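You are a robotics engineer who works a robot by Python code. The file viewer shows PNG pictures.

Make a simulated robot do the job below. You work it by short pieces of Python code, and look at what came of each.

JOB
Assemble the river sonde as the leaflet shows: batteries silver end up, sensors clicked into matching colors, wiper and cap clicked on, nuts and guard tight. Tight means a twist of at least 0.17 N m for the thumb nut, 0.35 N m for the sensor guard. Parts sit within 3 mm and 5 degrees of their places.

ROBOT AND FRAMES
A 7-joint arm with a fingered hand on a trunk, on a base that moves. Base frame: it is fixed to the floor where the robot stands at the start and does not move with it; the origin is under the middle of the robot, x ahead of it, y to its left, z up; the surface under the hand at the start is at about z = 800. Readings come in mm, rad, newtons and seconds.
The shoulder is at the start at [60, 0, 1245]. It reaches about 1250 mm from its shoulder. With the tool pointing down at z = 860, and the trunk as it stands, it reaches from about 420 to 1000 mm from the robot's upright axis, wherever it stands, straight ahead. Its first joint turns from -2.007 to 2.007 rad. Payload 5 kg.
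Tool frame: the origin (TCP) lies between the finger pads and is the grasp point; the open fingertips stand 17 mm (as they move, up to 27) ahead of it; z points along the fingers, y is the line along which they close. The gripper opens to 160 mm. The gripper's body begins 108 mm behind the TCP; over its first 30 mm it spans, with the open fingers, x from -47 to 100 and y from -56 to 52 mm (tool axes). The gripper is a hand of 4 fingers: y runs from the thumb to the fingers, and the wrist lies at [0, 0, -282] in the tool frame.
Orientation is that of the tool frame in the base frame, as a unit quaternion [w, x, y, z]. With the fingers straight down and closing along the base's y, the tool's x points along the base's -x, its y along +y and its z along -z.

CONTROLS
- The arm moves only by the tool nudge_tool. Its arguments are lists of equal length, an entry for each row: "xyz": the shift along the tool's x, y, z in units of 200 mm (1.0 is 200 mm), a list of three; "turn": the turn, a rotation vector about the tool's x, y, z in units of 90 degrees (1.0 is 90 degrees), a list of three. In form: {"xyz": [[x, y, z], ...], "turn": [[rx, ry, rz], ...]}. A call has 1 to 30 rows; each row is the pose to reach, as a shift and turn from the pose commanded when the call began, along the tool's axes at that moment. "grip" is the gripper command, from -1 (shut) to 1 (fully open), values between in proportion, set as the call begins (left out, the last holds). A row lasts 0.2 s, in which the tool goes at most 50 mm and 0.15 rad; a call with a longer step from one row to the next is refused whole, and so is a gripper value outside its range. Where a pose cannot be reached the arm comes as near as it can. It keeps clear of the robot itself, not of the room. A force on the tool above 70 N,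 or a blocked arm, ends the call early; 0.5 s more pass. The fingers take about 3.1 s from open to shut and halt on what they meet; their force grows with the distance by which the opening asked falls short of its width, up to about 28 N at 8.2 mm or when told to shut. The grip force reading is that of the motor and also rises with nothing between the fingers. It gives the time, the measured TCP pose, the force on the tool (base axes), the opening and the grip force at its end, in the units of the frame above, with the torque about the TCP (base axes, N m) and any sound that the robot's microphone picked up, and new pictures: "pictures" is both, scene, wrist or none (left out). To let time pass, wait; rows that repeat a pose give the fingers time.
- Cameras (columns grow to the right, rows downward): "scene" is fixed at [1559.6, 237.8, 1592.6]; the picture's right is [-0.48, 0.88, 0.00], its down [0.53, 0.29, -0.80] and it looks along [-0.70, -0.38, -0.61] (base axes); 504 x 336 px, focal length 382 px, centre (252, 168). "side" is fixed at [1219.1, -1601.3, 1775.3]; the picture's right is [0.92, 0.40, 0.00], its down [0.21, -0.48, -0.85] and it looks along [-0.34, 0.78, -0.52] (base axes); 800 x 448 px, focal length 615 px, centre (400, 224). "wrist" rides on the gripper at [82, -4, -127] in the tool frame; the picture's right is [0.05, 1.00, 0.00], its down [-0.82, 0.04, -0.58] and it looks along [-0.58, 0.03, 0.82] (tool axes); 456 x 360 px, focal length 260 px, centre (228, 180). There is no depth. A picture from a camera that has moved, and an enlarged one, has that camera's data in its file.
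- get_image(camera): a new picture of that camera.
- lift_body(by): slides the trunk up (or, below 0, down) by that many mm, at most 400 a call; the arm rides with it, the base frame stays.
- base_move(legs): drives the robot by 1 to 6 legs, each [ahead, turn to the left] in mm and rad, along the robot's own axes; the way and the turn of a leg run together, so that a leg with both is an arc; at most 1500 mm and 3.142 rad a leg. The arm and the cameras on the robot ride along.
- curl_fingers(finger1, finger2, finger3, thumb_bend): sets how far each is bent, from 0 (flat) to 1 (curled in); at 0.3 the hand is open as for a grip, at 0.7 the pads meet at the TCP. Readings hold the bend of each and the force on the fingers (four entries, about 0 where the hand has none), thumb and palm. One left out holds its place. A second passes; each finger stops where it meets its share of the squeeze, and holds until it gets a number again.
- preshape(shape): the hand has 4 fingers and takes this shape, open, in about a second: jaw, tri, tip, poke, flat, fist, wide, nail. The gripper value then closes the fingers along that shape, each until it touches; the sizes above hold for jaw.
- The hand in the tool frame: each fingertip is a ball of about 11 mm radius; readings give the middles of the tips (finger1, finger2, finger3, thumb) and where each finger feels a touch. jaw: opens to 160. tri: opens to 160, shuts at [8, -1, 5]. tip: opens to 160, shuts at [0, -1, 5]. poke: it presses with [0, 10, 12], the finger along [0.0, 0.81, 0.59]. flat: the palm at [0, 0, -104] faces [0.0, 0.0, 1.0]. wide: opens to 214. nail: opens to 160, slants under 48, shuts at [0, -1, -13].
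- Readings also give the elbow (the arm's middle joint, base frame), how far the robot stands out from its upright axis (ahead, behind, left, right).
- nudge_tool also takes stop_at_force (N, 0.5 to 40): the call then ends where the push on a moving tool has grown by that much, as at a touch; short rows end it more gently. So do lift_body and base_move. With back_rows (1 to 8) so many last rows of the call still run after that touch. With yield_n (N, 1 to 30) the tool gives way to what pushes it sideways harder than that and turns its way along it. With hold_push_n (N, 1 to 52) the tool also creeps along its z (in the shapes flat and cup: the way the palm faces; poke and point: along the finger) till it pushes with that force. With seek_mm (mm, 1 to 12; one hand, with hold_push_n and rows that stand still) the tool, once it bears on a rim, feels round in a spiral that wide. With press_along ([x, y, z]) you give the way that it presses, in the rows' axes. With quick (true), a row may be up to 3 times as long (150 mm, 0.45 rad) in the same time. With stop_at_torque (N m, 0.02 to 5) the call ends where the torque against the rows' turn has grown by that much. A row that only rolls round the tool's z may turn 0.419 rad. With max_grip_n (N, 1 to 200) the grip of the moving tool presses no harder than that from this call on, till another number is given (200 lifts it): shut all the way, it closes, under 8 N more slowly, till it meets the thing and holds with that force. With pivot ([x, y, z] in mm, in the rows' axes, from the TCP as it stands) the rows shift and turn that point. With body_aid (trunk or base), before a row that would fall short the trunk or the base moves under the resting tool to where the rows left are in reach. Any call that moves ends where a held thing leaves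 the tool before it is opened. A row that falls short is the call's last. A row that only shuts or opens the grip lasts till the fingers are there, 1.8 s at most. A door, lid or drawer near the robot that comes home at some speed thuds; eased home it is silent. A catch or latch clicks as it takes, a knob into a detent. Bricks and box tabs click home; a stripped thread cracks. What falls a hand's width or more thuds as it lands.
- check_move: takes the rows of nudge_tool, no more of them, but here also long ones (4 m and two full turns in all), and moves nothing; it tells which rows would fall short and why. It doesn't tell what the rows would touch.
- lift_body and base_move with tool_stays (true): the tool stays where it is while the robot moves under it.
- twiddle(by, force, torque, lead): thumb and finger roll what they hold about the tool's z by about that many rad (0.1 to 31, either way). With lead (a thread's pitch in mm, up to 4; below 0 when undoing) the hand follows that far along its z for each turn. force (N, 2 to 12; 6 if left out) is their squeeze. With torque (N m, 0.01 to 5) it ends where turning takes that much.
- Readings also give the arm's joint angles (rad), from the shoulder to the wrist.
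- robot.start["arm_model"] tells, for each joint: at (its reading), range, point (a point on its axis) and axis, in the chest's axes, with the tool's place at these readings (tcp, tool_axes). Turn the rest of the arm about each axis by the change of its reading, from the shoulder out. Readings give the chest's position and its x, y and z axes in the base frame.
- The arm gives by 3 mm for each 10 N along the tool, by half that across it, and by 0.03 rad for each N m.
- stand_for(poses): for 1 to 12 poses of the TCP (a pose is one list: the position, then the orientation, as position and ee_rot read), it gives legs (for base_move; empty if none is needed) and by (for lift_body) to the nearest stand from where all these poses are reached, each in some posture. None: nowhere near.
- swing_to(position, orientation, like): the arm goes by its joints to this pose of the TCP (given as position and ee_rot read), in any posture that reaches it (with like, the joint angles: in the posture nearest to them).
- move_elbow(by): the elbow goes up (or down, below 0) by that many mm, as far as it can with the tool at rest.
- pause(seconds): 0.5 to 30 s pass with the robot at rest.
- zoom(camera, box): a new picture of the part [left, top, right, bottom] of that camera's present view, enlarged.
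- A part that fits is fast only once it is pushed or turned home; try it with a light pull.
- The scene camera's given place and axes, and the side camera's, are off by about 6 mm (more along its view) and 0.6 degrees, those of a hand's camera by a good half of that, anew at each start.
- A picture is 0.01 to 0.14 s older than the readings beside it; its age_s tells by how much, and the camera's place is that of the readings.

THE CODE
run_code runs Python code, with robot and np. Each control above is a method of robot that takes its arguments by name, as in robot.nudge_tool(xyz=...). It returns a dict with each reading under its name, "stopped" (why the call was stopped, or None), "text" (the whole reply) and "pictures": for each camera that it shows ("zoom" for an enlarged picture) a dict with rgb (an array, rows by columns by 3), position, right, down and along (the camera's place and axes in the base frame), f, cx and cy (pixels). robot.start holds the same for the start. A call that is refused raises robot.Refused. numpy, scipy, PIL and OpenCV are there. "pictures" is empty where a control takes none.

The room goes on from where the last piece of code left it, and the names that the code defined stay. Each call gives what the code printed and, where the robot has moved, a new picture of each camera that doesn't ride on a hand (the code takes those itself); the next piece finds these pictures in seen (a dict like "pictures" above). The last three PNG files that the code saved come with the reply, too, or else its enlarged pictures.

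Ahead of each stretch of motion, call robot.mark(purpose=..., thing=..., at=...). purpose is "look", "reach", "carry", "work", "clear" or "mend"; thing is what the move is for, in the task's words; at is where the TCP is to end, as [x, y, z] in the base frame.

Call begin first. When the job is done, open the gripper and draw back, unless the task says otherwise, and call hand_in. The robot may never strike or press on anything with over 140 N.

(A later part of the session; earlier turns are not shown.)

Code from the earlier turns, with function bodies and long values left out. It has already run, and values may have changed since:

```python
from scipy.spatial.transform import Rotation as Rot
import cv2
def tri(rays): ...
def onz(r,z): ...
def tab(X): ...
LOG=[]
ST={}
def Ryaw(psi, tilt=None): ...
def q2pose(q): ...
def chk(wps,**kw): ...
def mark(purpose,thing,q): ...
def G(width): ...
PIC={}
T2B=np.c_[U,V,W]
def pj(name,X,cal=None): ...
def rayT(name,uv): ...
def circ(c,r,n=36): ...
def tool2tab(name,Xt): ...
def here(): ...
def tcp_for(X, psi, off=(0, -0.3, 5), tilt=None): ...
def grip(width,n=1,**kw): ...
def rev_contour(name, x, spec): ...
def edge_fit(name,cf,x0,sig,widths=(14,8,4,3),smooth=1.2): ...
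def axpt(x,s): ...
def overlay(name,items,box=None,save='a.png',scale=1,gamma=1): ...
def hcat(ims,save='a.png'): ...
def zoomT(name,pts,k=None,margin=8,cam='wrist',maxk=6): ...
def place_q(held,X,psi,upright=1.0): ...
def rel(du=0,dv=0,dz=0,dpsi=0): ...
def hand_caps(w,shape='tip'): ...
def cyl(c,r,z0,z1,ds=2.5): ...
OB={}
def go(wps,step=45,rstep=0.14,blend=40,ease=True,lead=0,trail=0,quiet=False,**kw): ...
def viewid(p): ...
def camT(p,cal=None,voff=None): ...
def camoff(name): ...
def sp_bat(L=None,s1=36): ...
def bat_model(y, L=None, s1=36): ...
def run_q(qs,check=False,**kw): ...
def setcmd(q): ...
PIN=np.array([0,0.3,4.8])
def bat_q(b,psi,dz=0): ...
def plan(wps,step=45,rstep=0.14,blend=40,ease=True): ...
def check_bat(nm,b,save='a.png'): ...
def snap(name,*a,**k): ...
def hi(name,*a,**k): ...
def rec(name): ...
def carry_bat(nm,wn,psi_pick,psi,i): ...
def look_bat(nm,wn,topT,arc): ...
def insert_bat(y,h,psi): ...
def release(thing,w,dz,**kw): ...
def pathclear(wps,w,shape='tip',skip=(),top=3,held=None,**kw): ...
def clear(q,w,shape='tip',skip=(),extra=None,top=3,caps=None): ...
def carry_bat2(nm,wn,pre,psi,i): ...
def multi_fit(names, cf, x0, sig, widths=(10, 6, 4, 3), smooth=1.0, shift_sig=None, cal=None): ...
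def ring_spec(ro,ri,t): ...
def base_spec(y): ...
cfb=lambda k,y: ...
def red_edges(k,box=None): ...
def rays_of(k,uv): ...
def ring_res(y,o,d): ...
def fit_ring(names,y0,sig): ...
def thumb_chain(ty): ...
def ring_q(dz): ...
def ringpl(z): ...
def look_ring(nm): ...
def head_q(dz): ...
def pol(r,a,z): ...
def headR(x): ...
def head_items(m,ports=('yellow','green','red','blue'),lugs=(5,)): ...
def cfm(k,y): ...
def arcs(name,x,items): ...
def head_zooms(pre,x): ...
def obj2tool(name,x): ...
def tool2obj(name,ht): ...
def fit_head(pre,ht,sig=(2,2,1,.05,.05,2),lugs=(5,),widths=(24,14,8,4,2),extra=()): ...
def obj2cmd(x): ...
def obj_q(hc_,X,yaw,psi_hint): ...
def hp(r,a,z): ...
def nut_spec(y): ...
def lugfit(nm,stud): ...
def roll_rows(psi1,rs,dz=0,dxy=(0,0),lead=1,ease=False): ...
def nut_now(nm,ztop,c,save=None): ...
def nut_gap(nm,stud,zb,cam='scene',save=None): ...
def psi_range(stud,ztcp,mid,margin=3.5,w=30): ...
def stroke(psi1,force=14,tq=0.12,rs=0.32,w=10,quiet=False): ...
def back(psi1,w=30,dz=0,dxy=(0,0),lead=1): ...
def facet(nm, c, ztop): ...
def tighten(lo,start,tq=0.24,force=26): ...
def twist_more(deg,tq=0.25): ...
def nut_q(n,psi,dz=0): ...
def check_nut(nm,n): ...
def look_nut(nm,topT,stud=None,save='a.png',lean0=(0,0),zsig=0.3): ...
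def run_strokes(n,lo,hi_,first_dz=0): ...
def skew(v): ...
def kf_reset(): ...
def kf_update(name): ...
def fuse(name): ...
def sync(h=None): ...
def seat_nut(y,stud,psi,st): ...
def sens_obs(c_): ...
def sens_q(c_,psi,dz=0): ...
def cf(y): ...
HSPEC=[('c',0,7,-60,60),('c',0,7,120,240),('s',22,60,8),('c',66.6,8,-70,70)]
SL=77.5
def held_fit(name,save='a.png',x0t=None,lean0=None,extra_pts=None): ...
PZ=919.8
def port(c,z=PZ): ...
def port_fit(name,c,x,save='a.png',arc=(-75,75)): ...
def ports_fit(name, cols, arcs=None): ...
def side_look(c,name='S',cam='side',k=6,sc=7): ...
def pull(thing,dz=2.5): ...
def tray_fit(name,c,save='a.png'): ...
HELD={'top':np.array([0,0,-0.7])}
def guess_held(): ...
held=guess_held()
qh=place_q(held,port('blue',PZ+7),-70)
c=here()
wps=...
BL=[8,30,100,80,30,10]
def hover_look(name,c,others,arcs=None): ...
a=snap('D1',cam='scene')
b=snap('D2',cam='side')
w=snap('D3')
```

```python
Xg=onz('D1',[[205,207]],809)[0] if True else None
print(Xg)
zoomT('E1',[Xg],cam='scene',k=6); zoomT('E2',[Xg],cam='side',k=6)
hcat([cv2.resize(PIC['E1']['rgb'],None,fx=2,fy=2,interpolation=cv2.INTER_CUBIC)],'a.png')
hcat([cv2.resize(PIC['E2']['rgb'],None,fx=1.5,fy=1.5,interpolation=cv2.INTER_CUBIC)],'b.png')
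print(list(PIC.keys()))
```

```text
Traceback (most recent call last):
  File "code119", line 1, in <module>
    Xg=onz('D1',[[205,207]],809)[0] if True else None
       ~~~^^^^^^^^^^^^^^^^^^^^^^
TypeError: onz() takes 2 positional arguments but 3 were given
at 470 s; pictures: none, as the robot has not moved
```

```python
Xg=onz(rayT('D1',(205,207)),809)
print(Xg)
zoomT('E1',[Xg],cam='scene',k=6); zoomT('E2',[Xg],cam='side',k=6)
hcat([cv2.resize(PIC['E1']['rgb'],None,fx=2,fy=2,interpolation=cv2.INTER_CUBIC)],'a.png')
hcat([cv2.resize(PIC['E2']['rgb'],None,fx=1.5,fy=1.5,interpolation=cv2.INTER_CUBIC)],'b.png')
print(list(PIC.keys()))
```

```text
[909.84 -61.44 809.  ]
['leaf0', 'pan00', 'pan01', 'pan02', 'pan03', 'pan10', 'pan11', 'pan12', 'pan13', 'pan20', 'pan21', 'pan22', 'pan23', 'A_des', 'A_pin', 'A_sens', 'B', 'C', 'C_scene', 'C_side', 'sc_tray', 'sc_tray2', 'sc_head', 'sd_tray', 'sd_head', 'sd_guard', 'sc_base', 'sc_leaf', 'sd_leaf', 'scene', 'side', 'sc_left', 'sd_left', 'sc_poles', 'D', 'D2', 'E', 'S0', '_full', 'E1', 'E2', 'F', 'F1', 'G1', 'sc_p', 'sd_p', 'H1', 'I', 'I1', 'J1', 'J2', 'K', 'K1', 'K_sc', 'K_sd', 'L', 'L1', 'M1', 'N1', 'O1', 'P1', 'Q1', 'R1', 'S1', 'T1', 'U1', 'V1', 'V_sc', 'Vr_sc', 'Vr_sd', 'W0', 'W1', 'W2', 'W_sc', 'X1', 'X2', 'X3', 'X_sc', 'X_sd', 'X4', 'Y1', 'Y2', 'Y_sc', 'Z1', 'Z_sc', 'Hd_sc', 'Hd_sd', 'AA', 'AA1', 'AAa', 'AAb', 'AAc', 'AB', 'ABa', 'ABb', 'ABc', 'AC', 'ACa', 'ACb', 'ACc', 'AC_sc', 'AD', 'ADa', 'ADb', 'ADc', 'AD_sc', 'AE', 'AEa', 'AEb', 'AEc', 'AF', 'AF_sc', 'AF_sd', 'AG', 'AG_sc', 'AG_sd', 'peg_sc', 'AH', 'AH_sc', 'AI', 'AJ', 'AK', 'AL', 'AL_sc', 'AM0_sc', 'AM1_sc', 'AN_sc', 'AO_sc', 'AP', 'AQ', 'AR', 'AS', 'AT', 'AU', 'AV', 'AWstudR', 'AW_sd', 'AX', 'AY_sd', 'AZ_sd', 'BA', 'BA2', 'BA3', 'BB', 'BB_sc', 'BB_sd', 'AWstudL',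 'BC_sc', 'BD', 'BE_sc', 'BF_sc', 'BG_sc', 'BH', 'BI', 'BJ', 'CA', 'CA_sc', 'W3', 'W4', 'W5', 'W5scene', 'W5side', 'W6', 'W7', 'W8', 'S', 'S2', 'B1', 'B2', 'B3', 'D1', 'D3']
at 470 s; pictures: a.png, b.png
```

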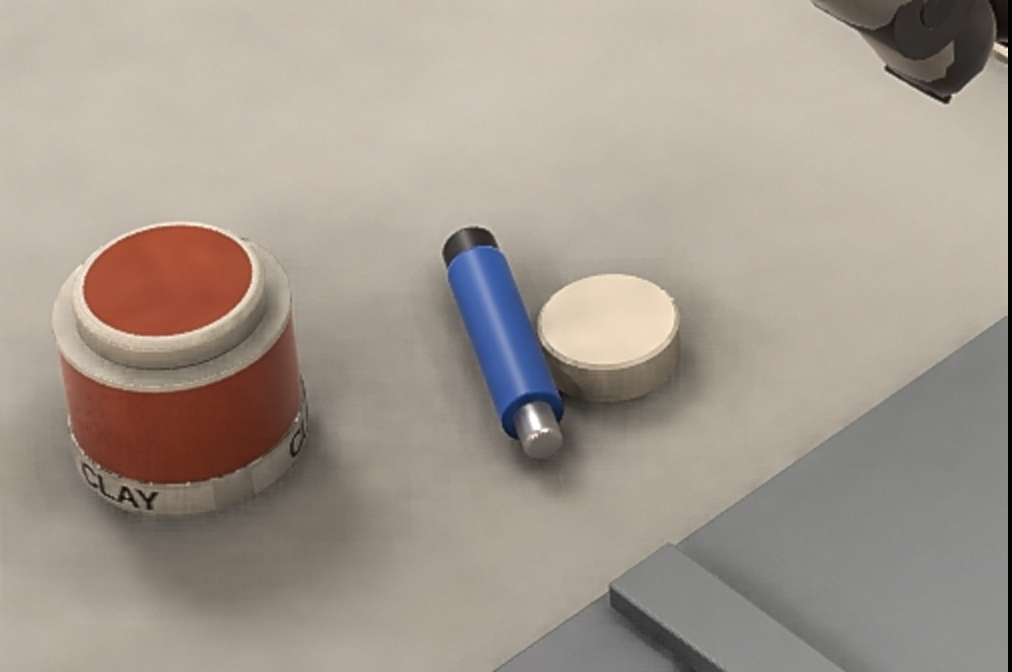

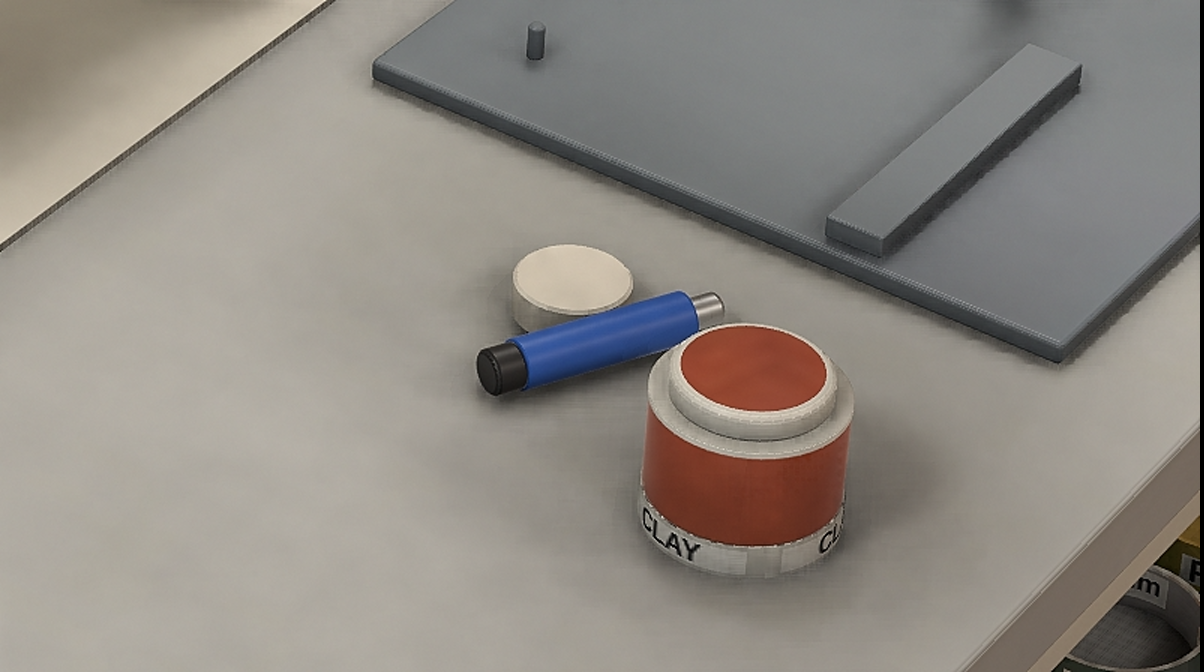

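```python
capE=tri([rayT('E1',(468/2,247/2)),rayT('E2',(490/1.5,371/1.5))]); plg=tri([rayT('E1',(542/2,442/2)),rayT('E2',(716/1.5,304/1.5))])
disc=tri([rayT('E1',(609/2,320/2)),rayT('E2',(573/1.5,277/1.5))]); jar=tri([rayT('E1',(168/2,280/2)),rayT('E2',(753/1.5,367/1.5))])
print(capE,plg,np.linalg.norm(capE[0]-plg[0]),disc,jar,sep='\n')
def lying(name,y):
    # y: cap end u,v,z, heading deg ; returns silhouette lines of the body
    o,M=camT(PIC[name]); a=np.array([np.cos(np.radians(y[3])),np.sin(np.radians(y[3])),0]); top=np.array(y[:3])
    d=o-top; dp=d-(d@a)*a; dist=np.linalg.norm(dp); e1=dp/dist; e2=np.cross(a,e1)
    P=[];T=[]
    for s0,s1,r in [(1,8,7),(12,64,8),(69,76,5)]:
        b=np.arccos(r/dist); ss=np.arange(s0,s1,1.5)
        for sg in (1,-1): P.append(top+np.outer(ss,a)+r*(np.cos(b)*e1+sg*np.sin(b)*e2)); T.append(np.tile(a,(len(ss),1)))
    for s,r in [(0,7),(10,8),(66.6,8),(77.4,5)]:
        an=np.radians(np.linspace(-70,70,15)); P.append(top+s*a+r*(np.outer(np.cos(an),e1)+np.outer(np.sin(an),e2))); T.append(np.outer(-np.sin(an),e1)+np.outer(np.cos(an),e2))
    return np.vstack(P),np.vstack(T)
dv=plg[0]-capE[0]; y0=[*capE[0][:2],809,np.degrees(np.arctan2(dv[1],dv[0]))]
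y,sh,err=multi_fit(['E1','E2'],lying,y0,(2,2,1,2),widths=(5,3,2,1.5),smooth=0.7,shift_sig={'E1':0.5,'E2':0.5})
print(y,sh,err); LY=y
def dcf(name,y): return rev_contour(name,[*y[:3],0,0],[('c',0,y[3],-180,180),('c',y[4],y[3],-70,70)])
yd,sh,err=multi_fit(['E1','E2'],dcf,[*disc[0],17,12],(2,2,1,2,3),widths=(5,3,2,1.5),smooth=0.7,shift_sig={'E1':0.5,'E2':0.5}); print('disc',yd,err)
ims=[]
for n_,s_ in (('E1',2.2),('E2',2.2)):
    uv=pj(n_,np.vstack([lying(n_,y)[0],dcf(n_,yd)[0]])); ims.append(overlay(n_,[lying(n_,y)[0],dcf(n_,yd)[0]],np.r_[uv.min(0)-20,uv.max(0)+20],save=None,scale=3.2))
hcat(ims)
ims=[]
for n_ in ['scene','sc_tray','D1']:
    try:
        uv=pj(n_,np.array([yd[:3]]))[0]; k=PIC[n_]['f']/382; print(n_,uv,k)
        ims.append(overlay(n_,[dcf(n_,yd)[0][::3]],[uv[0]-25*k,uv[1]-20*k,uv[0]+25*k,uv[1]+20*k],save=None,scale=8/k))
    except Exception as e: print(n_,e)
hcat(ims,'b.png')
```

```text
(array([893.17, -95.13, 807.89]), [np.float64(0.06668590061370613), np.float64(0.06668590061380825)])
(array([928.32, -25.68, 808.58]), [np.float64(0.19404585108458305), np.float64(0.19404585108452788)])
77.84364874008106
(array([889.22, -44.31, 811.86]), [np.float64(0.06909474988800898), np.float64(0.06909474988830848)])
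(array([981.79, -98.75, 851.06]), [np.float64(0.125596561409164), np.float64(0.1255965614093441)])
[893.13 -94.86 807.53  63.15] [[ 0.21 -0.1 ]
 [ 0.1   0.28]] {'E1': 0.25, 'E2': 0.28}
disc [889.42 -44.57 811.18  18.04  10.91] {'E1': 0.24, 'E2': 0.25}
scene [213.67 205.81] 1.001047120418848
sc_tray [60.4  96.34] 3.736910994764398
D1 [213.67 205.81] 1.001047120418848
at 470 s; pictures: a.png, b.png
```

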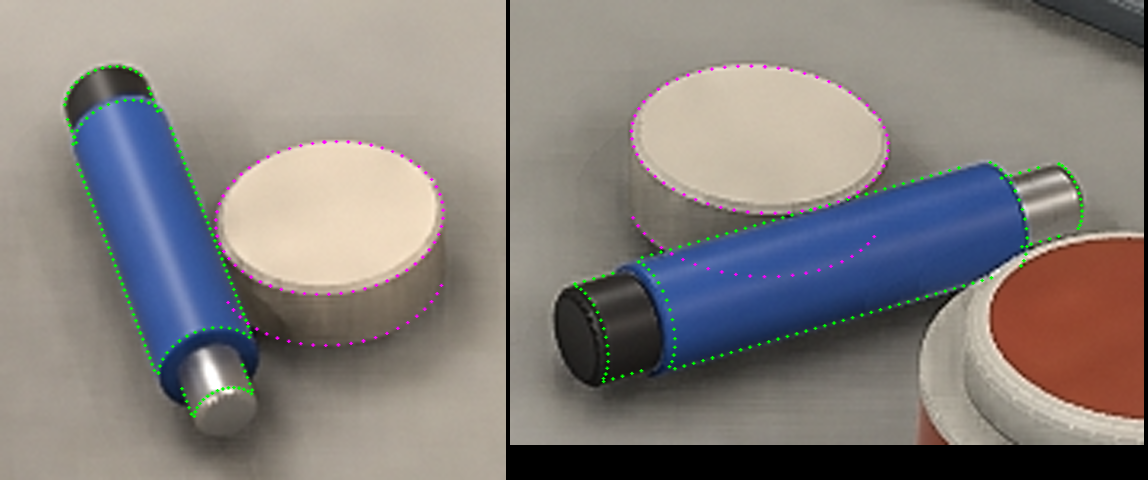

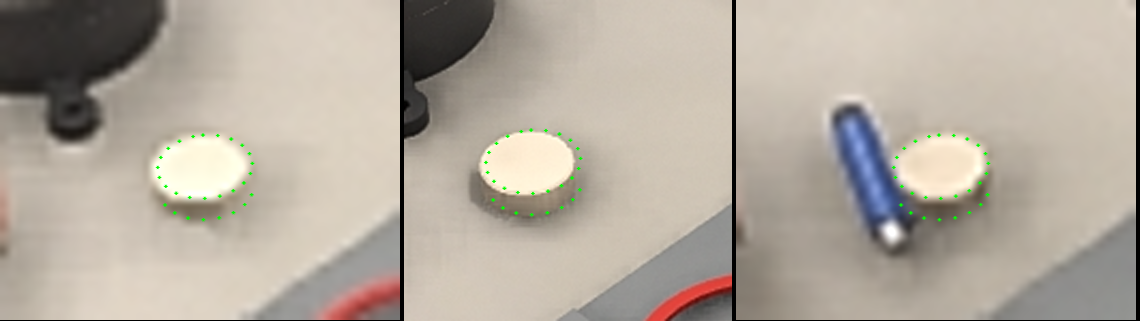

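```python
am=robot.start['arm_model']
AP=np.array(am['point']); AX=np.array(am['axis']); AX/=np.linalg.norm(AX,axis=1)[:,None]; A0=np.array(am['at']); RG=np.array(am['range'])
TA=np.array(am['tool_axes']).T
def fk(q):
    ch=np.array(ST['r']['chest position'],float)
    R=np.eye(3); t=np.zeros(3); pts=[]; axs=[]
    for i in range(7):
        pts.append(R@AP[i]+t+ch); axs.append(R@AX[i])
        Ri=Rot.from_rotvec(AX[i]*(q[i]-A0[i])).as_matrix()
        t=R@(AP[i]-Ri@AP[i])+t; R=R@Ri
    return R@np.array(am['tcp'])+t+ch,R@TA,np.array(pts),np.array(axs)
def ik(q,p,R,it=30):
    q=np.array(q,float)
    for _ in range(it):
        p0,R0,pts,axs=fk(q); e=np.r_[(p-p0)/1000,Rot.from_matrix(R@R0.T).as_rotvec()*0.3]
        if np.linalg.norm(e)<1e-5: break
        J=np.vstack([np.cross(axs,(p0-pts)/1000).T,axs.T*0.3])
        w=np.clip(np.minimum(q-RG[:,0],RG[:,1]-q)/0.25,0.02,1)
        q=np.clip(q+w*(J.T@np.linalg.solve((J*w)@J.T+1e-6*np.eye(6),e)),RG[:,0],RG[:,1])
    return q,np.linalg.norm(e)*1000
qj=np.array(ST['r']['joint angles']); p0,R0,pts,_=fk(qj); print(p0,ST['p'],pts[3],ST['r']['elbow'],pts[5])
def armsim(wps,q=None,**kw):
    q=np.array(ST['r']['joint angles']) if q is None else q; out=[]
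    for w in plan(wps,step=25,rstep=0.08,**kw):
        p,R=q2pose(w); q,e=ik(q,p,R.as_matrix()); _,_,pts,_=fk(q); pts=np.array([tab(x_) for x_ in pts])
        best=(1e9,'')
        for n in ('leaf','leaf2','pole0','pole1','guard'):
            P=OB[n]; a,b=pts[3],pts[5]; d=b-a; t=np.clip((P-a)@d/(d@d),0,1); m=np.linalg.norm(P-a-t[:,None]*d,axis=1).min()
            if m<best[0]: best=(m,n)
        out.append((q.copy(),e,best,pts))
    m=min(out,key=lambda o:o[2][0])
    print(' end q',np.round(q,2),'max err %.1f'%max(o[1] for o in out),'min margin',np.round(min(np.minimum(o[0]-RG[:,0],RG[:,1]-o[0]).min() for o in out),2),'forearm axis to',m[2][1],round(m[2][0]),'elbow',np.round(out[-1][3][3]),'j6',np.round(out[-1][3][5]))
    return q
aS=np.array([np.cos(np.radians(LY[3])),np.sin(np.radians(LY[3])),0]); capS=np.array([LY[0],LY[1],808.])
def tilt_of(roll,th): return np.degrees((Rot.from_euler('x',roll,degrees=True)*Rot.from_euler('y',th,degrees=True)).as_rotvec())
def pickq(mirror,th,roll,s=13,h=812.5,n=0):
    psi=LY[3]-180 if mirror else LY[3]; t=tilt_of(-roll,-th if mirror else th)
    X=capS+s*aS+n*np.array([-aS[1],aS[0],0]); X[2]=h
    return (*tcp_for(X,psi,PIN,t),psi,t)
OB['disc']=cyl(yd[:2],18,800,811.5,2); OB['clay']=cyl((981.8,-98.7),31,800,853)
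for mirror in (1,0):
    qp=pickq(mirror,40,5); print('mirror',mirror,np.round(qp[:4],1),clear(qp,26,top=5))
    w1=[(*np.array(qp[:3])+[-20,-40,60],qp[3],qp[4]),qp]; armsim(w1); chk(w1)
    for hd in (-90,-75,-60):
        psi=hd+180 if mirror else hd; t=np.array([0,50. if mirror else -50.,0])
        qpl=(*tcp_for(port('blue',988.5-13),psi,PIN,t),psi,t)
        w2=w1+[(880,-150,1030,qp[3],np.zeros(3)),(800,-480,1030,psi,t*0.5),qpl]
        print('  place',hd,clear(qpl,22,top=3)); armsim(w2); chk(w2)
```

```text
[ 904.58 -131.56 1011.2 ] [ 904.8 -131.6 1010.4] [ 593.06  108.79 1537.2 ] [592.7, 109.6, 1538.8] [ 903.95 -131.69 1292.9 ]
mirror 1 [ 898.2  -86.3  816.1 -116.8] [(0.9, 'disc', 'f0'), (12.3, 'clay', 't1'), (41.1, 'tray', 'o'), (72.2, 'leaf', 'wristj'), (102.6, 'rail', 'f0')]
 end q [ 0.42  1.17 -0.41  1.57  1.38  1.12  2.21] max err 0.0 min margin 0.38 forearm axis to leaf 112 elbow [ 661.  -41. 1403.] j6 [ 833. -256. 1031.]
every row is in reach
fingertips at the last pose, as now bent (base frame): [[732.0, -255.0, 816.0], [840.0, -305.0, 811.0], [764.0, -223.0, 856.0], [854.0, -319.0, 811.0]]
  place -90 [(-3.9, 'in_white', 't0'), (16.5, 'post', 'f0'), (42.2, 'nutB', 'o')]
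 end q [ 1.3   1.17  0.18  1.06  0.33  1.65 -1.01] max err 0.0 min margin 0.34 forearm axis to leaf 116 elbow [ 441. -356. 1402.] j6 [ 694. -658. 1160.]
every row is in reach
fingertips at the last pose, as now bent (base frame): [[675.0, -628.0, 1008.0], [564.0, -603.0, 973.0], [666.0, -666.0, 963.0], [544.0, -599.0, 974.0]]
  place -75 [(2.4, 'in_white', 't0'), (11.7, 'post', 'f0'), (25.5, 'nutB', 'o')]
 end q [ 1.23  1.23  0.16  0.91  0.2   1.8  -1.15] max err 0.0 min margin 0.21 forearm axis to leaf 115 elbow [ 475. -345. 1370.] j6 [ 751. -651. 1160.]
every row is in reach
fingertips at the last pose, as now bent (base frame): [[678.0, -596.0, 1008.0], [564.0, -600.0, 973.0], [679.0, -635.0, 963.0], [544.0, -602.0, 974.0]]
  place -60 [(6.4, 'post', 'f0'), (8.6, 'in_white', 't0'), (15.7, 'nutB', 'o')]
 end q [ 1.15  1.28  0.14  0.8   0.07  1.91 -1.32] max err 0.0 min margin 0.1 forearm axis to leaf 115 elbow [ 507. -327. 1347.] j6 [ 804. -629. 1160.]
every row is in reach
fingertips at the last pose, as now bent (base frame): [[672.0, -564.0, 1008.0], [564.0, -598.0, 973.0], [684.0, -602.0, 963.0], [545.0, -605.0, 974.0]]
mirror 0 [897.1 -85.7 816.1  63.2] [(-12.4, 'clay', 'o'), (-0.1, 'disc', 't0'), (37.5, 'leaf', 'wristj'), (79.1, 'tray', 't0'), (102.1, 'rail', 't0')]
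 end q [ 1.34  1.37  0.89  1.69 -0.47  0.41  0.13] max err 0.0 min margin 0.4 forearm axis to leaf 41 elbow [ 459. -368. 1318.] j6 [ 799. -239. 1031.]
every row is in reach
fingertips at the last pose, as now bent (base frame): [[942.0, -382.0, 855.0], [853.0, -316.0, 811.0], [914.0, -420.0, 817.0], [837.0, -304.0, 811.0]]
  place -90 [(-2.4, 'in_white', 'f0'), (16.4, 'post', 'f0'), (37.8, 'nutR', 'o')]
 end q [1.3  1.17 0.17 1.06 0.33 1.65 2.13] max err 0.0 min margin 0.36 forearm axis to leaf 56 elbow [ 442. -355. 1402.] j6 [ 695. -658. 1160.]
every row is in reach
fingertips at the last pose, as now bent (base frame): [[428.0, -601.0, 962.0], [547.0, -598.0, 973.0], [437.0, -564.0, 1009.0], [566.0, -605.0, 974.0]]
  place -75 [(2.8, 'in_white', 'f0'), (12.4, 'post', 't0'), (32.1, 'nutR', 'o')]
 end q [1.23 1.23 0.16 0.91 0.2  1.8  1.99] max err 0.0 min margin 0.21 forearm axis to leaf 57 elbow [ 475. -345. 1370.] j6 [ 751. -651. 1160.]
every row is in reach
fingertips at the last pose, as now bent (base frame): [[433.0, -634.0, 962.0], [547.0, -600.0, 973.0], [432.0, -596.0, 1009.0], [567.0, -602.0, 974.0]]
  place -60 [(6.5, 'post', 't0'), (8.3, 'in_white', 'f0'), (29.7, 'nutR', 'o')]
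 end q [1.16 1.28 0.15 0.8  0.06 1.91 1.82] max err 0.0 min margin 0.1 forearm axis to leaf 55 elbow [ 506. -328. 1346.] j6 [ 804. -629. 1160.]
every row is in reach
fingertips at the last pose, as now bent (base frame): [[445.0, -665.0, 962.0], [547.0, -603.0, 973.0], [435.0, -628.0, 1009.0], [567.0, -599.0, 974.0]]
at 470 s; pictures: scene, side
```

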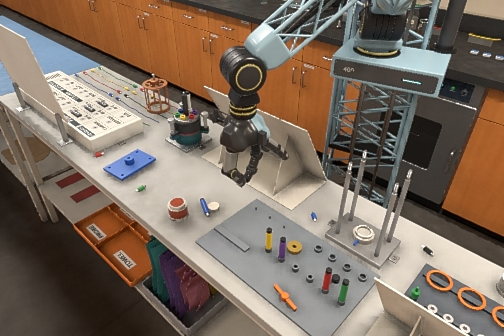

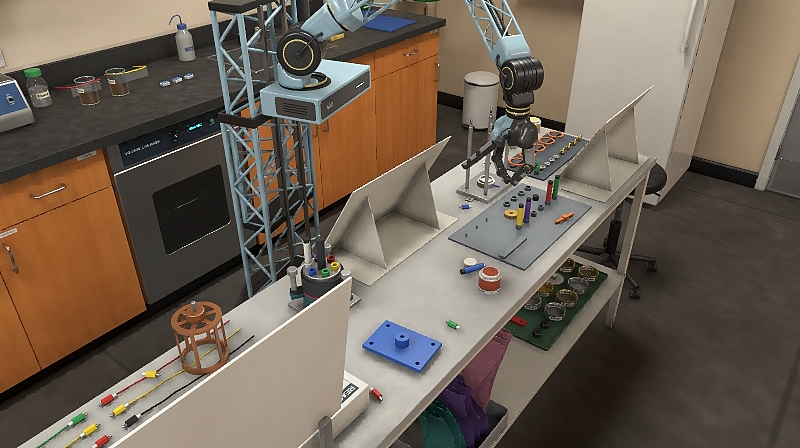

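```python
c1=onz(rayT('E2',(372/1.5,64/1.5)),807); c2=onz(rayT('E2',(1060/1.5,345/1.5)),807); c1b=onz(rayT('E2',(372/1.5,78/1.5)),800)
print(c1,c2,c1b)
print('scene edge',onz(rayT('E1',(500/2,668/2)),807),onz(rayT('E1',(1005/2,318/2)),807))
print('peg',onz(rayT('E2',(536/1.5,56/1.5)),807),'rail',onz(rayT('E2',(826/1.5,234/1.5)),807),onz(rayT('E2',(880/1.5,254/1.5)),807))
print('corner tri',tri([rayT('E2',(826/1.5,218/1.5)),rayT('E1',(668/2,545/2))]))
for n in ('tray','leaf','rail'): print(n,OB[n].min(0),OB[n].max(0))
L=OB['leaf']; print(np.unique(np.round(L[(L[:,0]>700)][:,1])))
zoomT('E3',[(740,-40,800),(740,-40,900),(700,130,800),(700,-290,800)],cam='scene',margin=15)
overlay('E3',[L[::7]],save='a.png',scale=2)
```

```text
[770.25  22.14 807.  ] [1018.35   21.63  807.  ] [769.03  24.39 800.  ]
scene edge [984.89  23.57 807.  ] [814.91  23.98 807.  ]
peg [808.99  58.67 807.  ] rail [933.95  28.97 807.  ] [952.36  29.85 807.  ]
corner tri (array([934.41,  27.31, 813.89]), [np.float64(0.15262547962966885), np.float64(0.15262547962985804)])
tray [775.  20. 806.] [1020.  465.  806.]
leaf [ 541. -287.  801.] [ 732.  133. 1066.]
rail [934.   27.  814.5] [954.  150.5 814.5]
[-223.   70.]
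at 470 s; pictures: a.png
```

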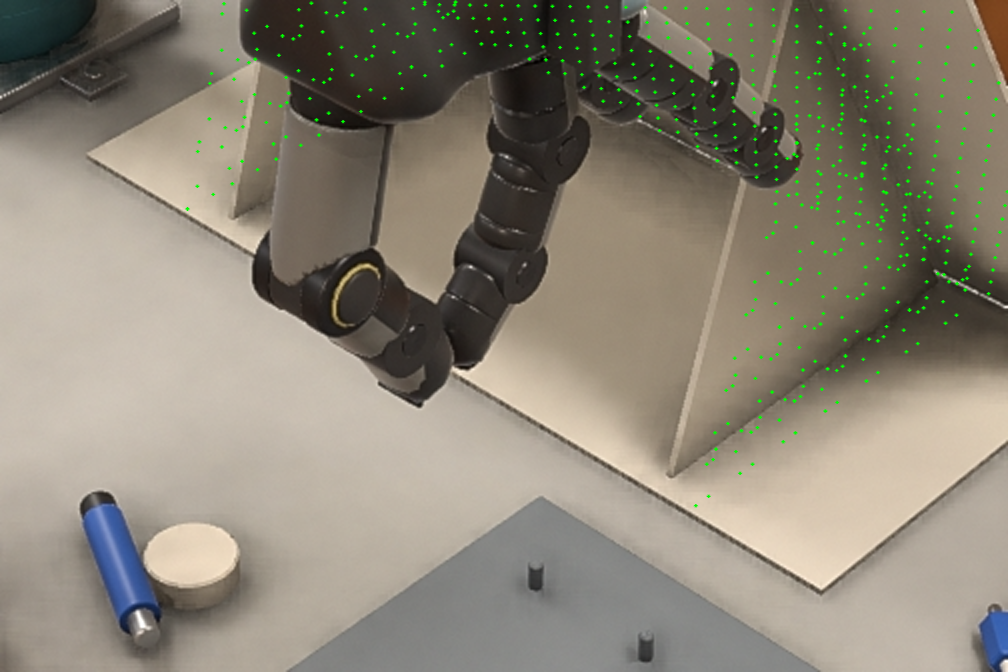

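```python
TH=45; RO=7
qp=pickq(1,TH,RO,s=12.5,h=813.3,n=-1.0); print(qp)
def lowest(q,w):
    R=T2B.T@Ryaw(q[3],q[4]).as_matrix(); out={}
    for a,b,r_,nm in hand_caps(w):
        out[nm]=min(out.get(nm,1e9),round(min((R@a)[2],(R@b)[2])+q[2]-r_,1))
    return out
print(lowest(qp,26)); print(clear(qp,26,top=4))
qv=(qp[0],qp[1],qp[2]+18,qp[3],qp[4])
wps=[(qp[0]-2,qp[1]-4,qp[2]+70,qp[3],qp[4]),qv]
print(pathclear(wps,26,top=5,blend=40)); qj1=armsim(wps); chk(wps)
t=tilt_of(-RO,-TH); qs_=(*tcp_for([905,7,820.5],-90,PIN,t),-90,t); print(clear(qs_,24,top=5))
```

```text
(np.float64(898.7648377047586), np.float64(-87.506848267531), np.float64(816.6322525464161), np.float64(-116.84652672187092), array([ -6.64, -44.94,   2.75]))
{'f0': np.float64(804.4), 'f1': np.float64(819.3), 'f2': np.float64(846.6), 't0': np.float64(797.8), 't1': np.float64(812.5), 't2': np.float64(828.6), 'o': np.float64(789.8), 'body': np.float64(862.8), 'wrist': np.float64(872.9), 'wristj': np.float64(934.6), 'cam': np.float64(828.4)}
[(1.9, 'disc', 'f0'), (13.5, 'clay', 't1'), (47.0, 'tray', 'o'), (74.1, 'leaf', 'wristj')]
[(13.5, 'clay', 't1', [899.0, -88.0, 835.0, -117.0]), (14.1, 'disc', 'f0', [899.0, -88.0, 835.0, -117.0]), (60.0, 'tray', 'o', [899.0, -88.0, 835.0, -117.0]), (65.5, 'leaf', 'wristj', [898.0, -90.0, 863.0, -117.0]), (110.0, 'rail', 't0', [900.0, -27.0, 927.0, -108.0])]
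 end q [ 0.45  1.17 -0.41  1.55  1.38  1.21  2.22] max err 0.0 min margin 0.38 forearm axis to leaf 109 elbow [ 658.  -57. 1402.] j6 [ 830. -276. 1032.]
every row is in reach
fingertips at the last pose, as now bent (base frame): [[732.0, -255.0, 836.0], [840.0, -306.0, 830.0], [763.0, -227.0, 879.0], [854.0, -320.0, 829.0]]
[(5.3, 'tray', 't0'), (8.4, 'rail', 't0'), (12.0, 'clay', 't2'), (24.0, 'disc', 'f0'), (77.7, 'leaf', 'o')]
at 470 s; pictures: scene, side
```

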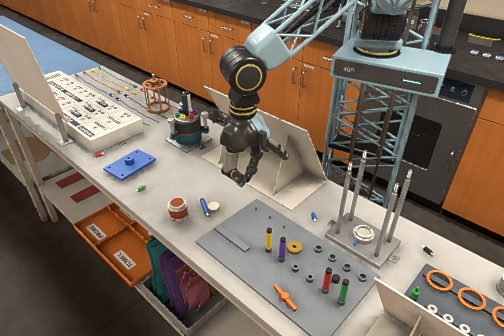

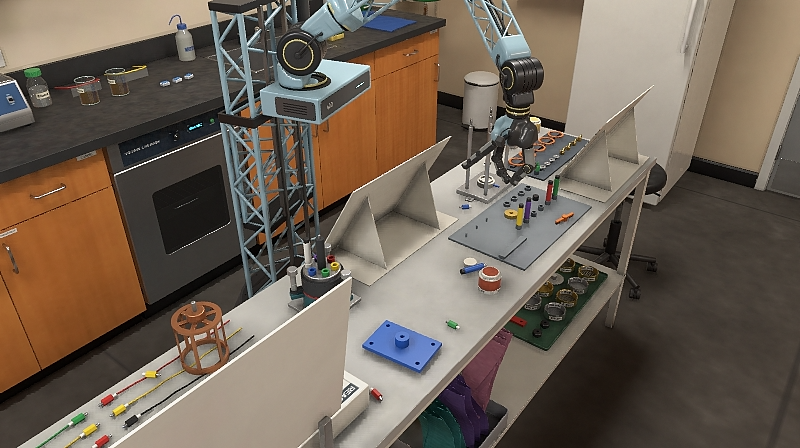

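```python
TH=41; RO=3.5
qp=pickq(1,TH,RO,s=12.5,h=813.5,n=-1.0); print(qp,lowest(qp,26),clear(qp,26,top=3))
qv=(qp[0],qp[1],qp[2]+17,qp[3],qp[4])
wps=[(qp[0]-2,qp[1]-4,qp[2]+70,qp[3],qp[4]),qv]
mark('mend','blue sensor',qp)
go(wps,step=[40,18],blend=35,grip=G(26))
Xs=capS+12.5*aS
def look3(tag,X,k=6,half=(95,70),sc=(3,3.6)):
    ims=[]
    for cam,s_ in zip(('scene','side'),sc):
        nm=tag+cam; zoomT(nm,[X],cam=cam,k=k); uv=pj(nm,np.array([X]))[0]; f=sc[0]/s_
        ims.append(overlay(nm,[],[uv[0]-half[0]*f,uv[1]-half[1]*f*1.3,uv[0]+half[0]*f,uv[1]+half[1]*f],save=None,scale=s_))
    hcat(ims,'b.png')
look3('F1',Xs)
zoomT('F1w',[capS+[0,0,40],capS+85*aS,capS+[30,-15,0],capS+[-30,15,0]],margin=15)
overlay('F1w',[lying('F1w',[*capS,LY[3]])[0],circ(yd[:3],18,60)],scale=2)
print(ST['r']['fingertips'])
```

```text
(np.float64(898.7052518493884), np.float64(-87.20205965033904), np.float64(817.0975345328086), np.float64(-116.84652672187092), array([ -3.35, -40.99,   1.25])) {'f0': np.float64(803.2), 'f1': np.float64(818.0), 'f2': np.float64(846.4), 't0': np.float64(799.6), 't1': np.float64(816.2), 't2': np.float64(835.4), 'o': np.float64(785.9), 'body': np.float64(872.3), 'wrist': np.float64(880.6), 'wristj': np.float64(948.7), 'cam': np.float64(840.0)} [(1.6, 'disc', 'f0'), (12.9, 'clay', 't1'), (41.3, 'tray', 'o')]
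t 472.6 tab [896.8  -84.78 832.6 ] yaw -120.06 zax [0.257, 0.609, -0.75] F [0.7, -0.5, 0.4] T [0.0, -0.03, 0.06] w 27.1 gf 0.1 stop None
   > joints allow a turn about the tool's z of: [0.698, -6.283]
[[29.5, 124.0, -15.0], [-0.1, 24.0, 6.6], [-31.1, 126.3, -15.3], [0.0, -26.1, 4.1]]
at 473 s; pictures: scene, side, b.png, a.png
```

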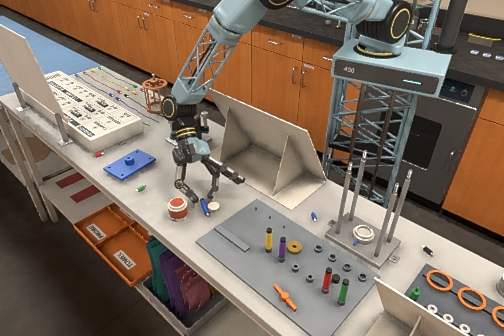

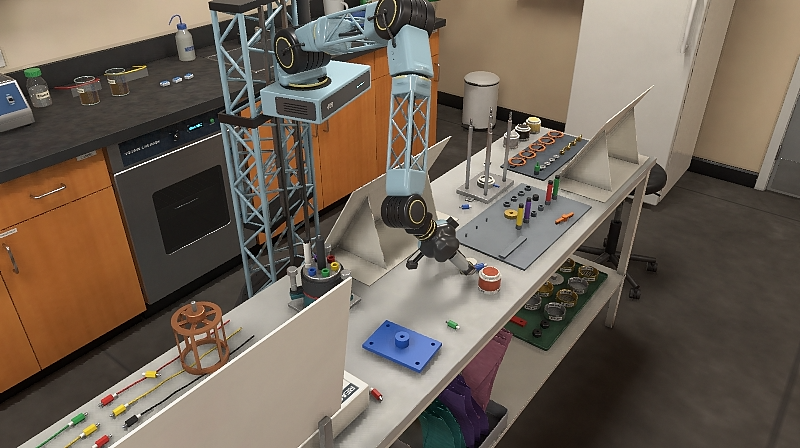

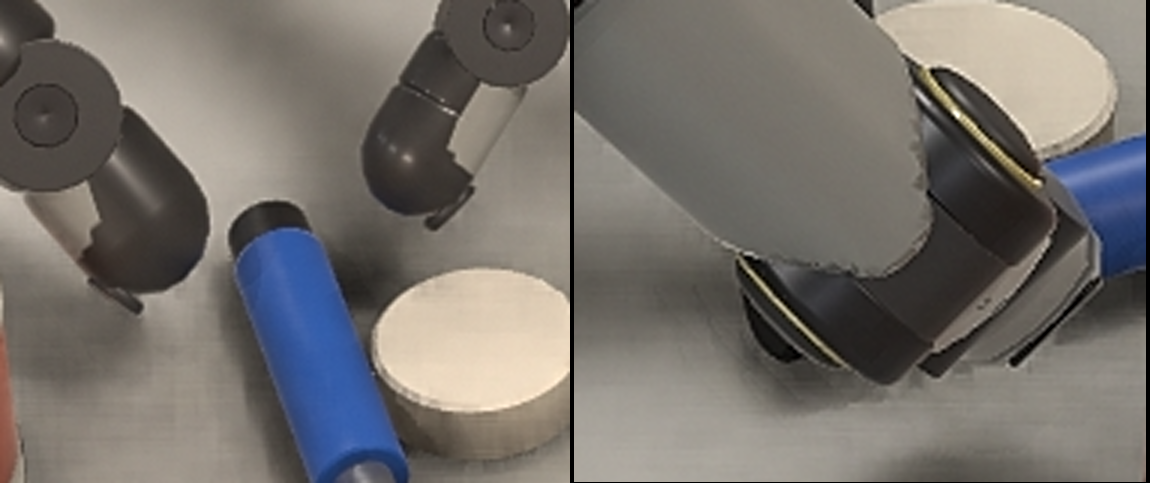

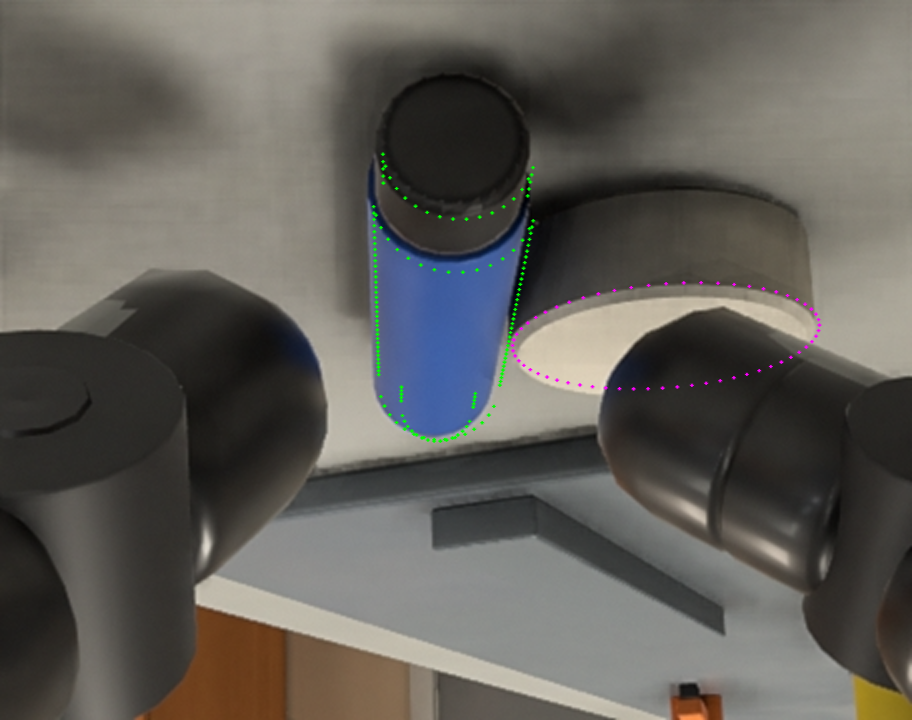

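```python
rec('F1w')
def lyw(name,y):
    o,M=camT(PIC[name]); a=np.array([np.cos(np.radians(y[3])),np.sin(np.radians(y[3])),y[4] if len(y)>4 else 0]); a/=np.linalg.norm(a); top=np.array(y[:3])
    d=o-top; dp=d-(d@a)*a; dist=np.linalg.norm(dp); e1=dp/dist; e2=np.cross(a,e1); P=[];T=[]
    b=np.arccos(8/dist); ss=np.arange(14,62,1.5)
    for sg in (1,-1): P.append(top+np.outer(ss,a)+8*(np.cos(b)*e1+sg*np.sin(b)*e2)); T.append(np.tile(a,(len(ss),1)))
    for s,r,a0,a1 in [(0,7,90,270),(10,7,-60,60),(66.6,8,-60,60)]:
        an=np.radians(np.linspace(a0,a1,25)); P.append(top+s*a+r*(np.outer(np.cos(an),e1)+np.outer(np.sin(an),e2))); T.append(np.outer(-np.sin(an),e1)+np.outer(np.cos(an),e2))
    return np.vstack(P),np.vstack(T)
yw,e=edge_fit('F1w',lambda y:lyw('F1w',y),[capS[0],capS[1],807,LY[3]],(2,2,2,0.5)); print(yw,e)
overlay('F1w',[lyw('F1w',yw)[0]],[140,10,330,240],scale=3)
nS=np.array([-aS[1],aS[0],0])
d=tool2tab('F1w',PIN)-yw[:3]; print('pinch rel. sensor (wrist) s,n,h',d@aS,d@nS,d[2])
tips=np.array(ST['r']['fingertips'])[[1,3]]
Tt=np.array([tab(ST['p']+ST['R'].apply(t_)) for t_ in tips]); print('tips by reading',[(round((t_-capS)@aS,1),round((t_-capS)@nS,1),round(t_[2]-808,1)) for t_ in Tt])
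o_,M_=camT(PIC['F1scene']); 
def ballc(c,r):
    d=o_-c; d/=np.linalg.norm(d); e1=np.cross(d,[0,0,1]); e1/=np.linalg.norm(e1); e2=np.cross(d,e1); an=np.linspace(0,2*np.pi,40); return c+r*(np.outer(np.cos(an),e1)+np.outer(np.sin(an),e2))
uv=pj('F1scene',Tt).mean(0)
overlay('F1scene',[ballc(Tt[0],10.5),ballc(Tt[1],12),lying('F1scene',LY)[0]],[uv[0]-110,uv[1]-60,uv[0]+110,uv[1]+110],scale=4,save='b.png')
```

```text
F1w cmd [897.91 -85.93 833.35] read-cmd [-1.11  1.15 -0.75] cam-cmd [-0.53  1.55 -0.1 ] yaw err -1.84 zax [0.2571, 0.6082, -0.751]
[893.66 -95.02 807.51  62.96] 0.28802821124080236
pinch rel. sensor (wrist) s,n,h 13.608679758716772 1.500000508726187 22.042375271027936
tips by reading [(np.float64(15.1), np.float64(25.5), np.float64(21.2)), (np.float64(13.3), np.float64(-24.6), np.float64(19.9))]
at 473 s; pictures: a.png, b.png
```

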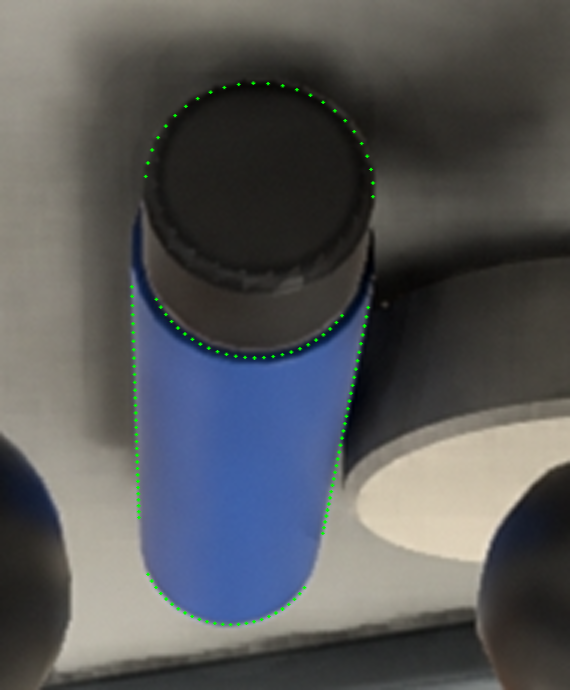

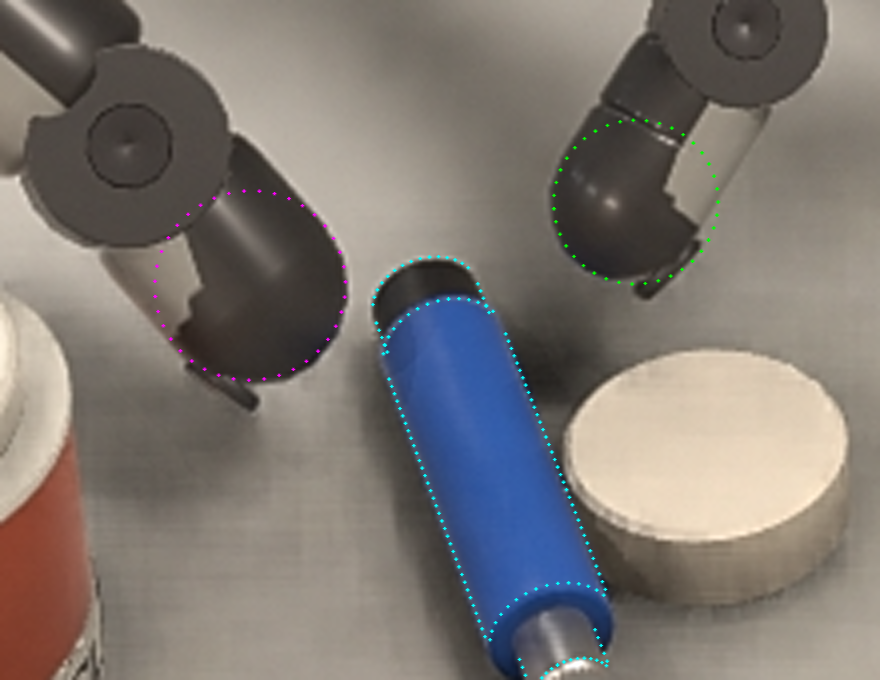

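```python
d=-1.7*aS-1.8*nS
r=go([rel(d[0],d[1],-5),rel(d[0],d[1],-12),rel(d[0],d[1],-19)],step=[5,5,1.5],blend=2,ease=False,stop_at_force=2.0)
print(r['finger forces'],r['fingertips'])
look3('F2',Xs)
zoomT('F2w',[capS+[0,0,25],capS+85*aS,capS+[30,-15,0],capS+[-30,15,0]],margin=15)
yw,e=edge_fit('F2w',lambda y:lyw('F2w',y),[*yw],(2,2,2,0.5)); print(yw,e)
overlay('F2w',[lyw('F2w',yw)[0]],scale=2)
d=tool2tab('F2w',PIN)-yw[:3]; print('pinch rel. sensor (wrist) s,n,h',d@aS,d@nS,d[2])
```

```text
t 474.1 tab [899.23 -86.51 820.6 ] yaw -120.02 zax [0.257, 0.607, -0.752] F [0.1, -0.5, 0.5] T [0.04, 0.0, 0.01] w 27.2 gf 0.0 stop stopped in row 5: the force on the tool changed by as much as was asked; the commanded pose now lies on the row's line, as far along as the tool got
   > touch: [-, -, -, [8.4, -28.9, 19.6]]
   > joints allow a turn about the tool's z of: [0.698, -6.283]
   > stopped in row 5: the force on the tool changed by as much as was asked; the commanded pose now lies on the row's line, as far along as the tool got
[0.0, 0.0, 0.1, 0.1, 1.0, 0.0] [[29.5, 124.0, -15.0], [-0.1, 24.0, 6.6], [-31.1, 126.3, -15.3], [0.0, -26.1, 4.1]]
[893.93 -95.92 808.19  63.14] 0.4827746884969432
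pinch rel. sensor (wrist) s,n,h 13.0007913015686 0.27447067879571135 8.868752093868352
at 474 s; pictures: scene, side, b.png, a.png
```

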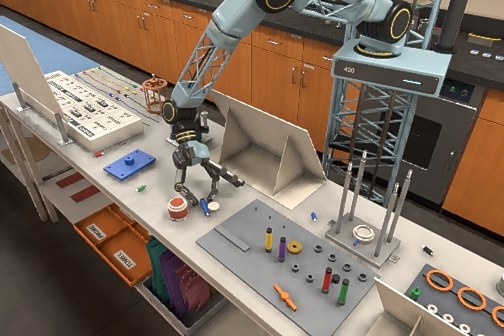

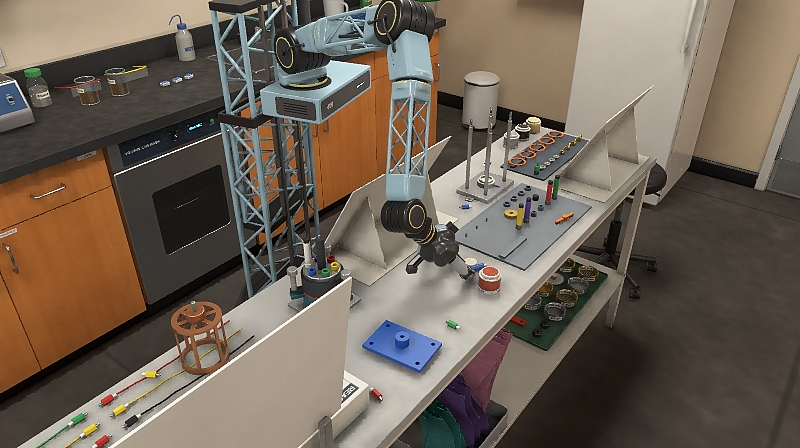

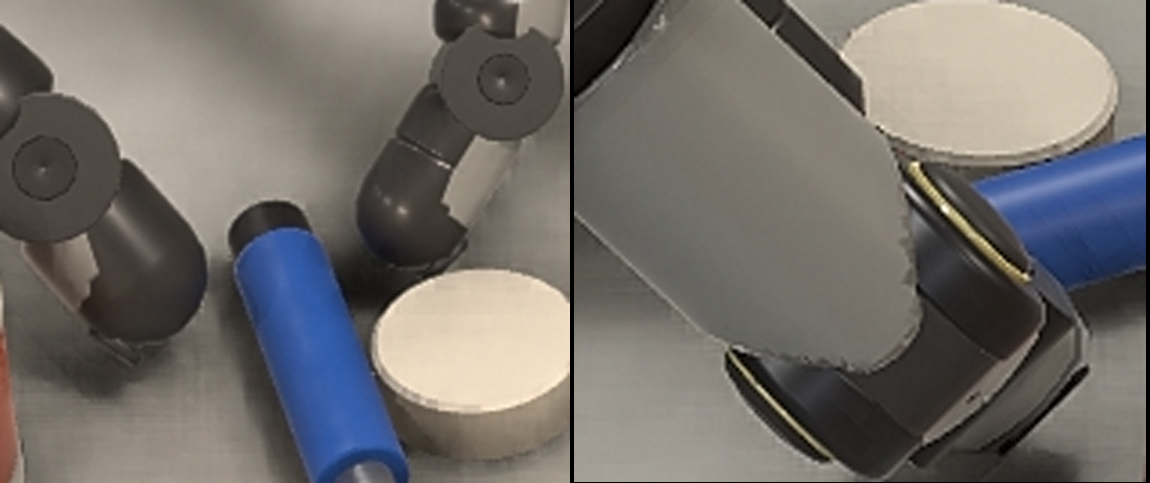

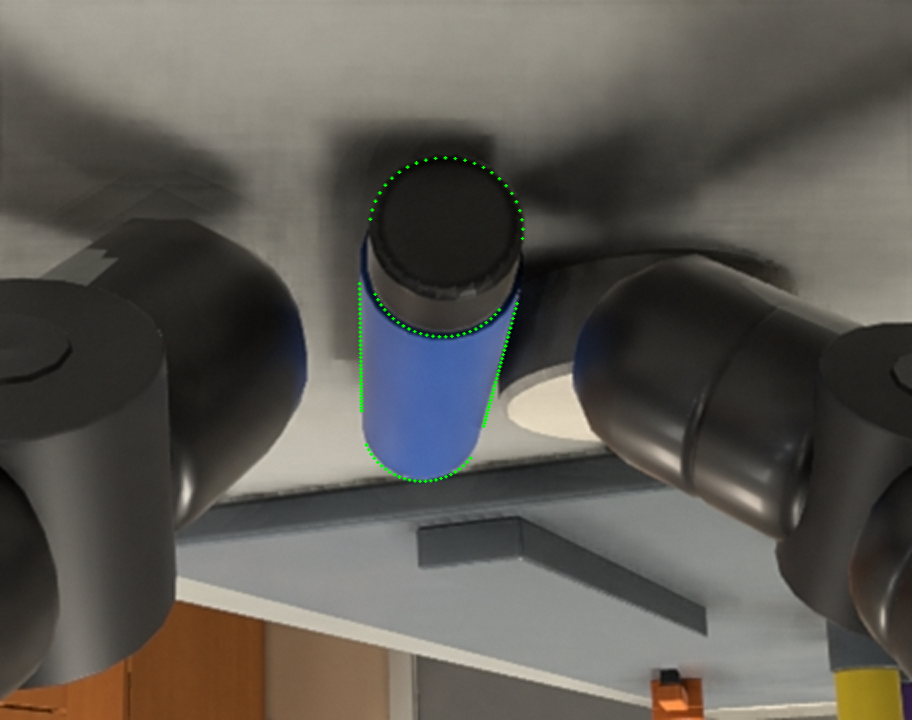

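```python
r=go([rel(dz=-1.6)],grip=G(8),max_grip_n=6,trail=1)
print(r['finger forces'],r['fingertips'])
look3('F3',Xs)
zoomT('F3w',[capS+[0,0,25],capS+85*aS,capS+[30,-15,0],capS+[-30,15,0]],margin=15)
yw,e=edge_fit('F3w',lambda y:lyw('F3w',y),[*yw],(2,2,2,0.5)); print(yw,e)
overlay('F3w',[lyw('F3w',yw)[0]],scale=2)
d=tool2tab('F3w',PIN)-yw[:3]; print('pinch rel. sensor (wrist) s,n,h',d@aS,d@nS,d[2])
```

```text
t 474.9 tab [899.08 -89.03 819.5 ] yaw -119.84 zax [0.258, 0.606, -0.753] F [1.0, 0.0, 1.9] T [-0.01, -0.08, -0.01] w 13.9 gf 3.3 stop None
   > touch: [-, -, -, [7.5, -22.7, 18.6]]
   > joints allow a turn about the tool's z of: [0.698, -6.283]
[0.0, 0.1, 0.0, 0.1, 2.2, 0.1] [[29.5, 124.0, -15.0], [0.2, 15.8, 6.2], [-31.1, 126.3, -15.3], [-0.2, -20.2, 4.0]]
[895.5  -95.36 807.18  63.99] 0.7432175554236995
pinch rel. sensor (wrist) s,n,h 11.09909494041221 0.8947156633722463 8.906681749514405
at 475 s; pictures: scene, side, b.png, a.png
```

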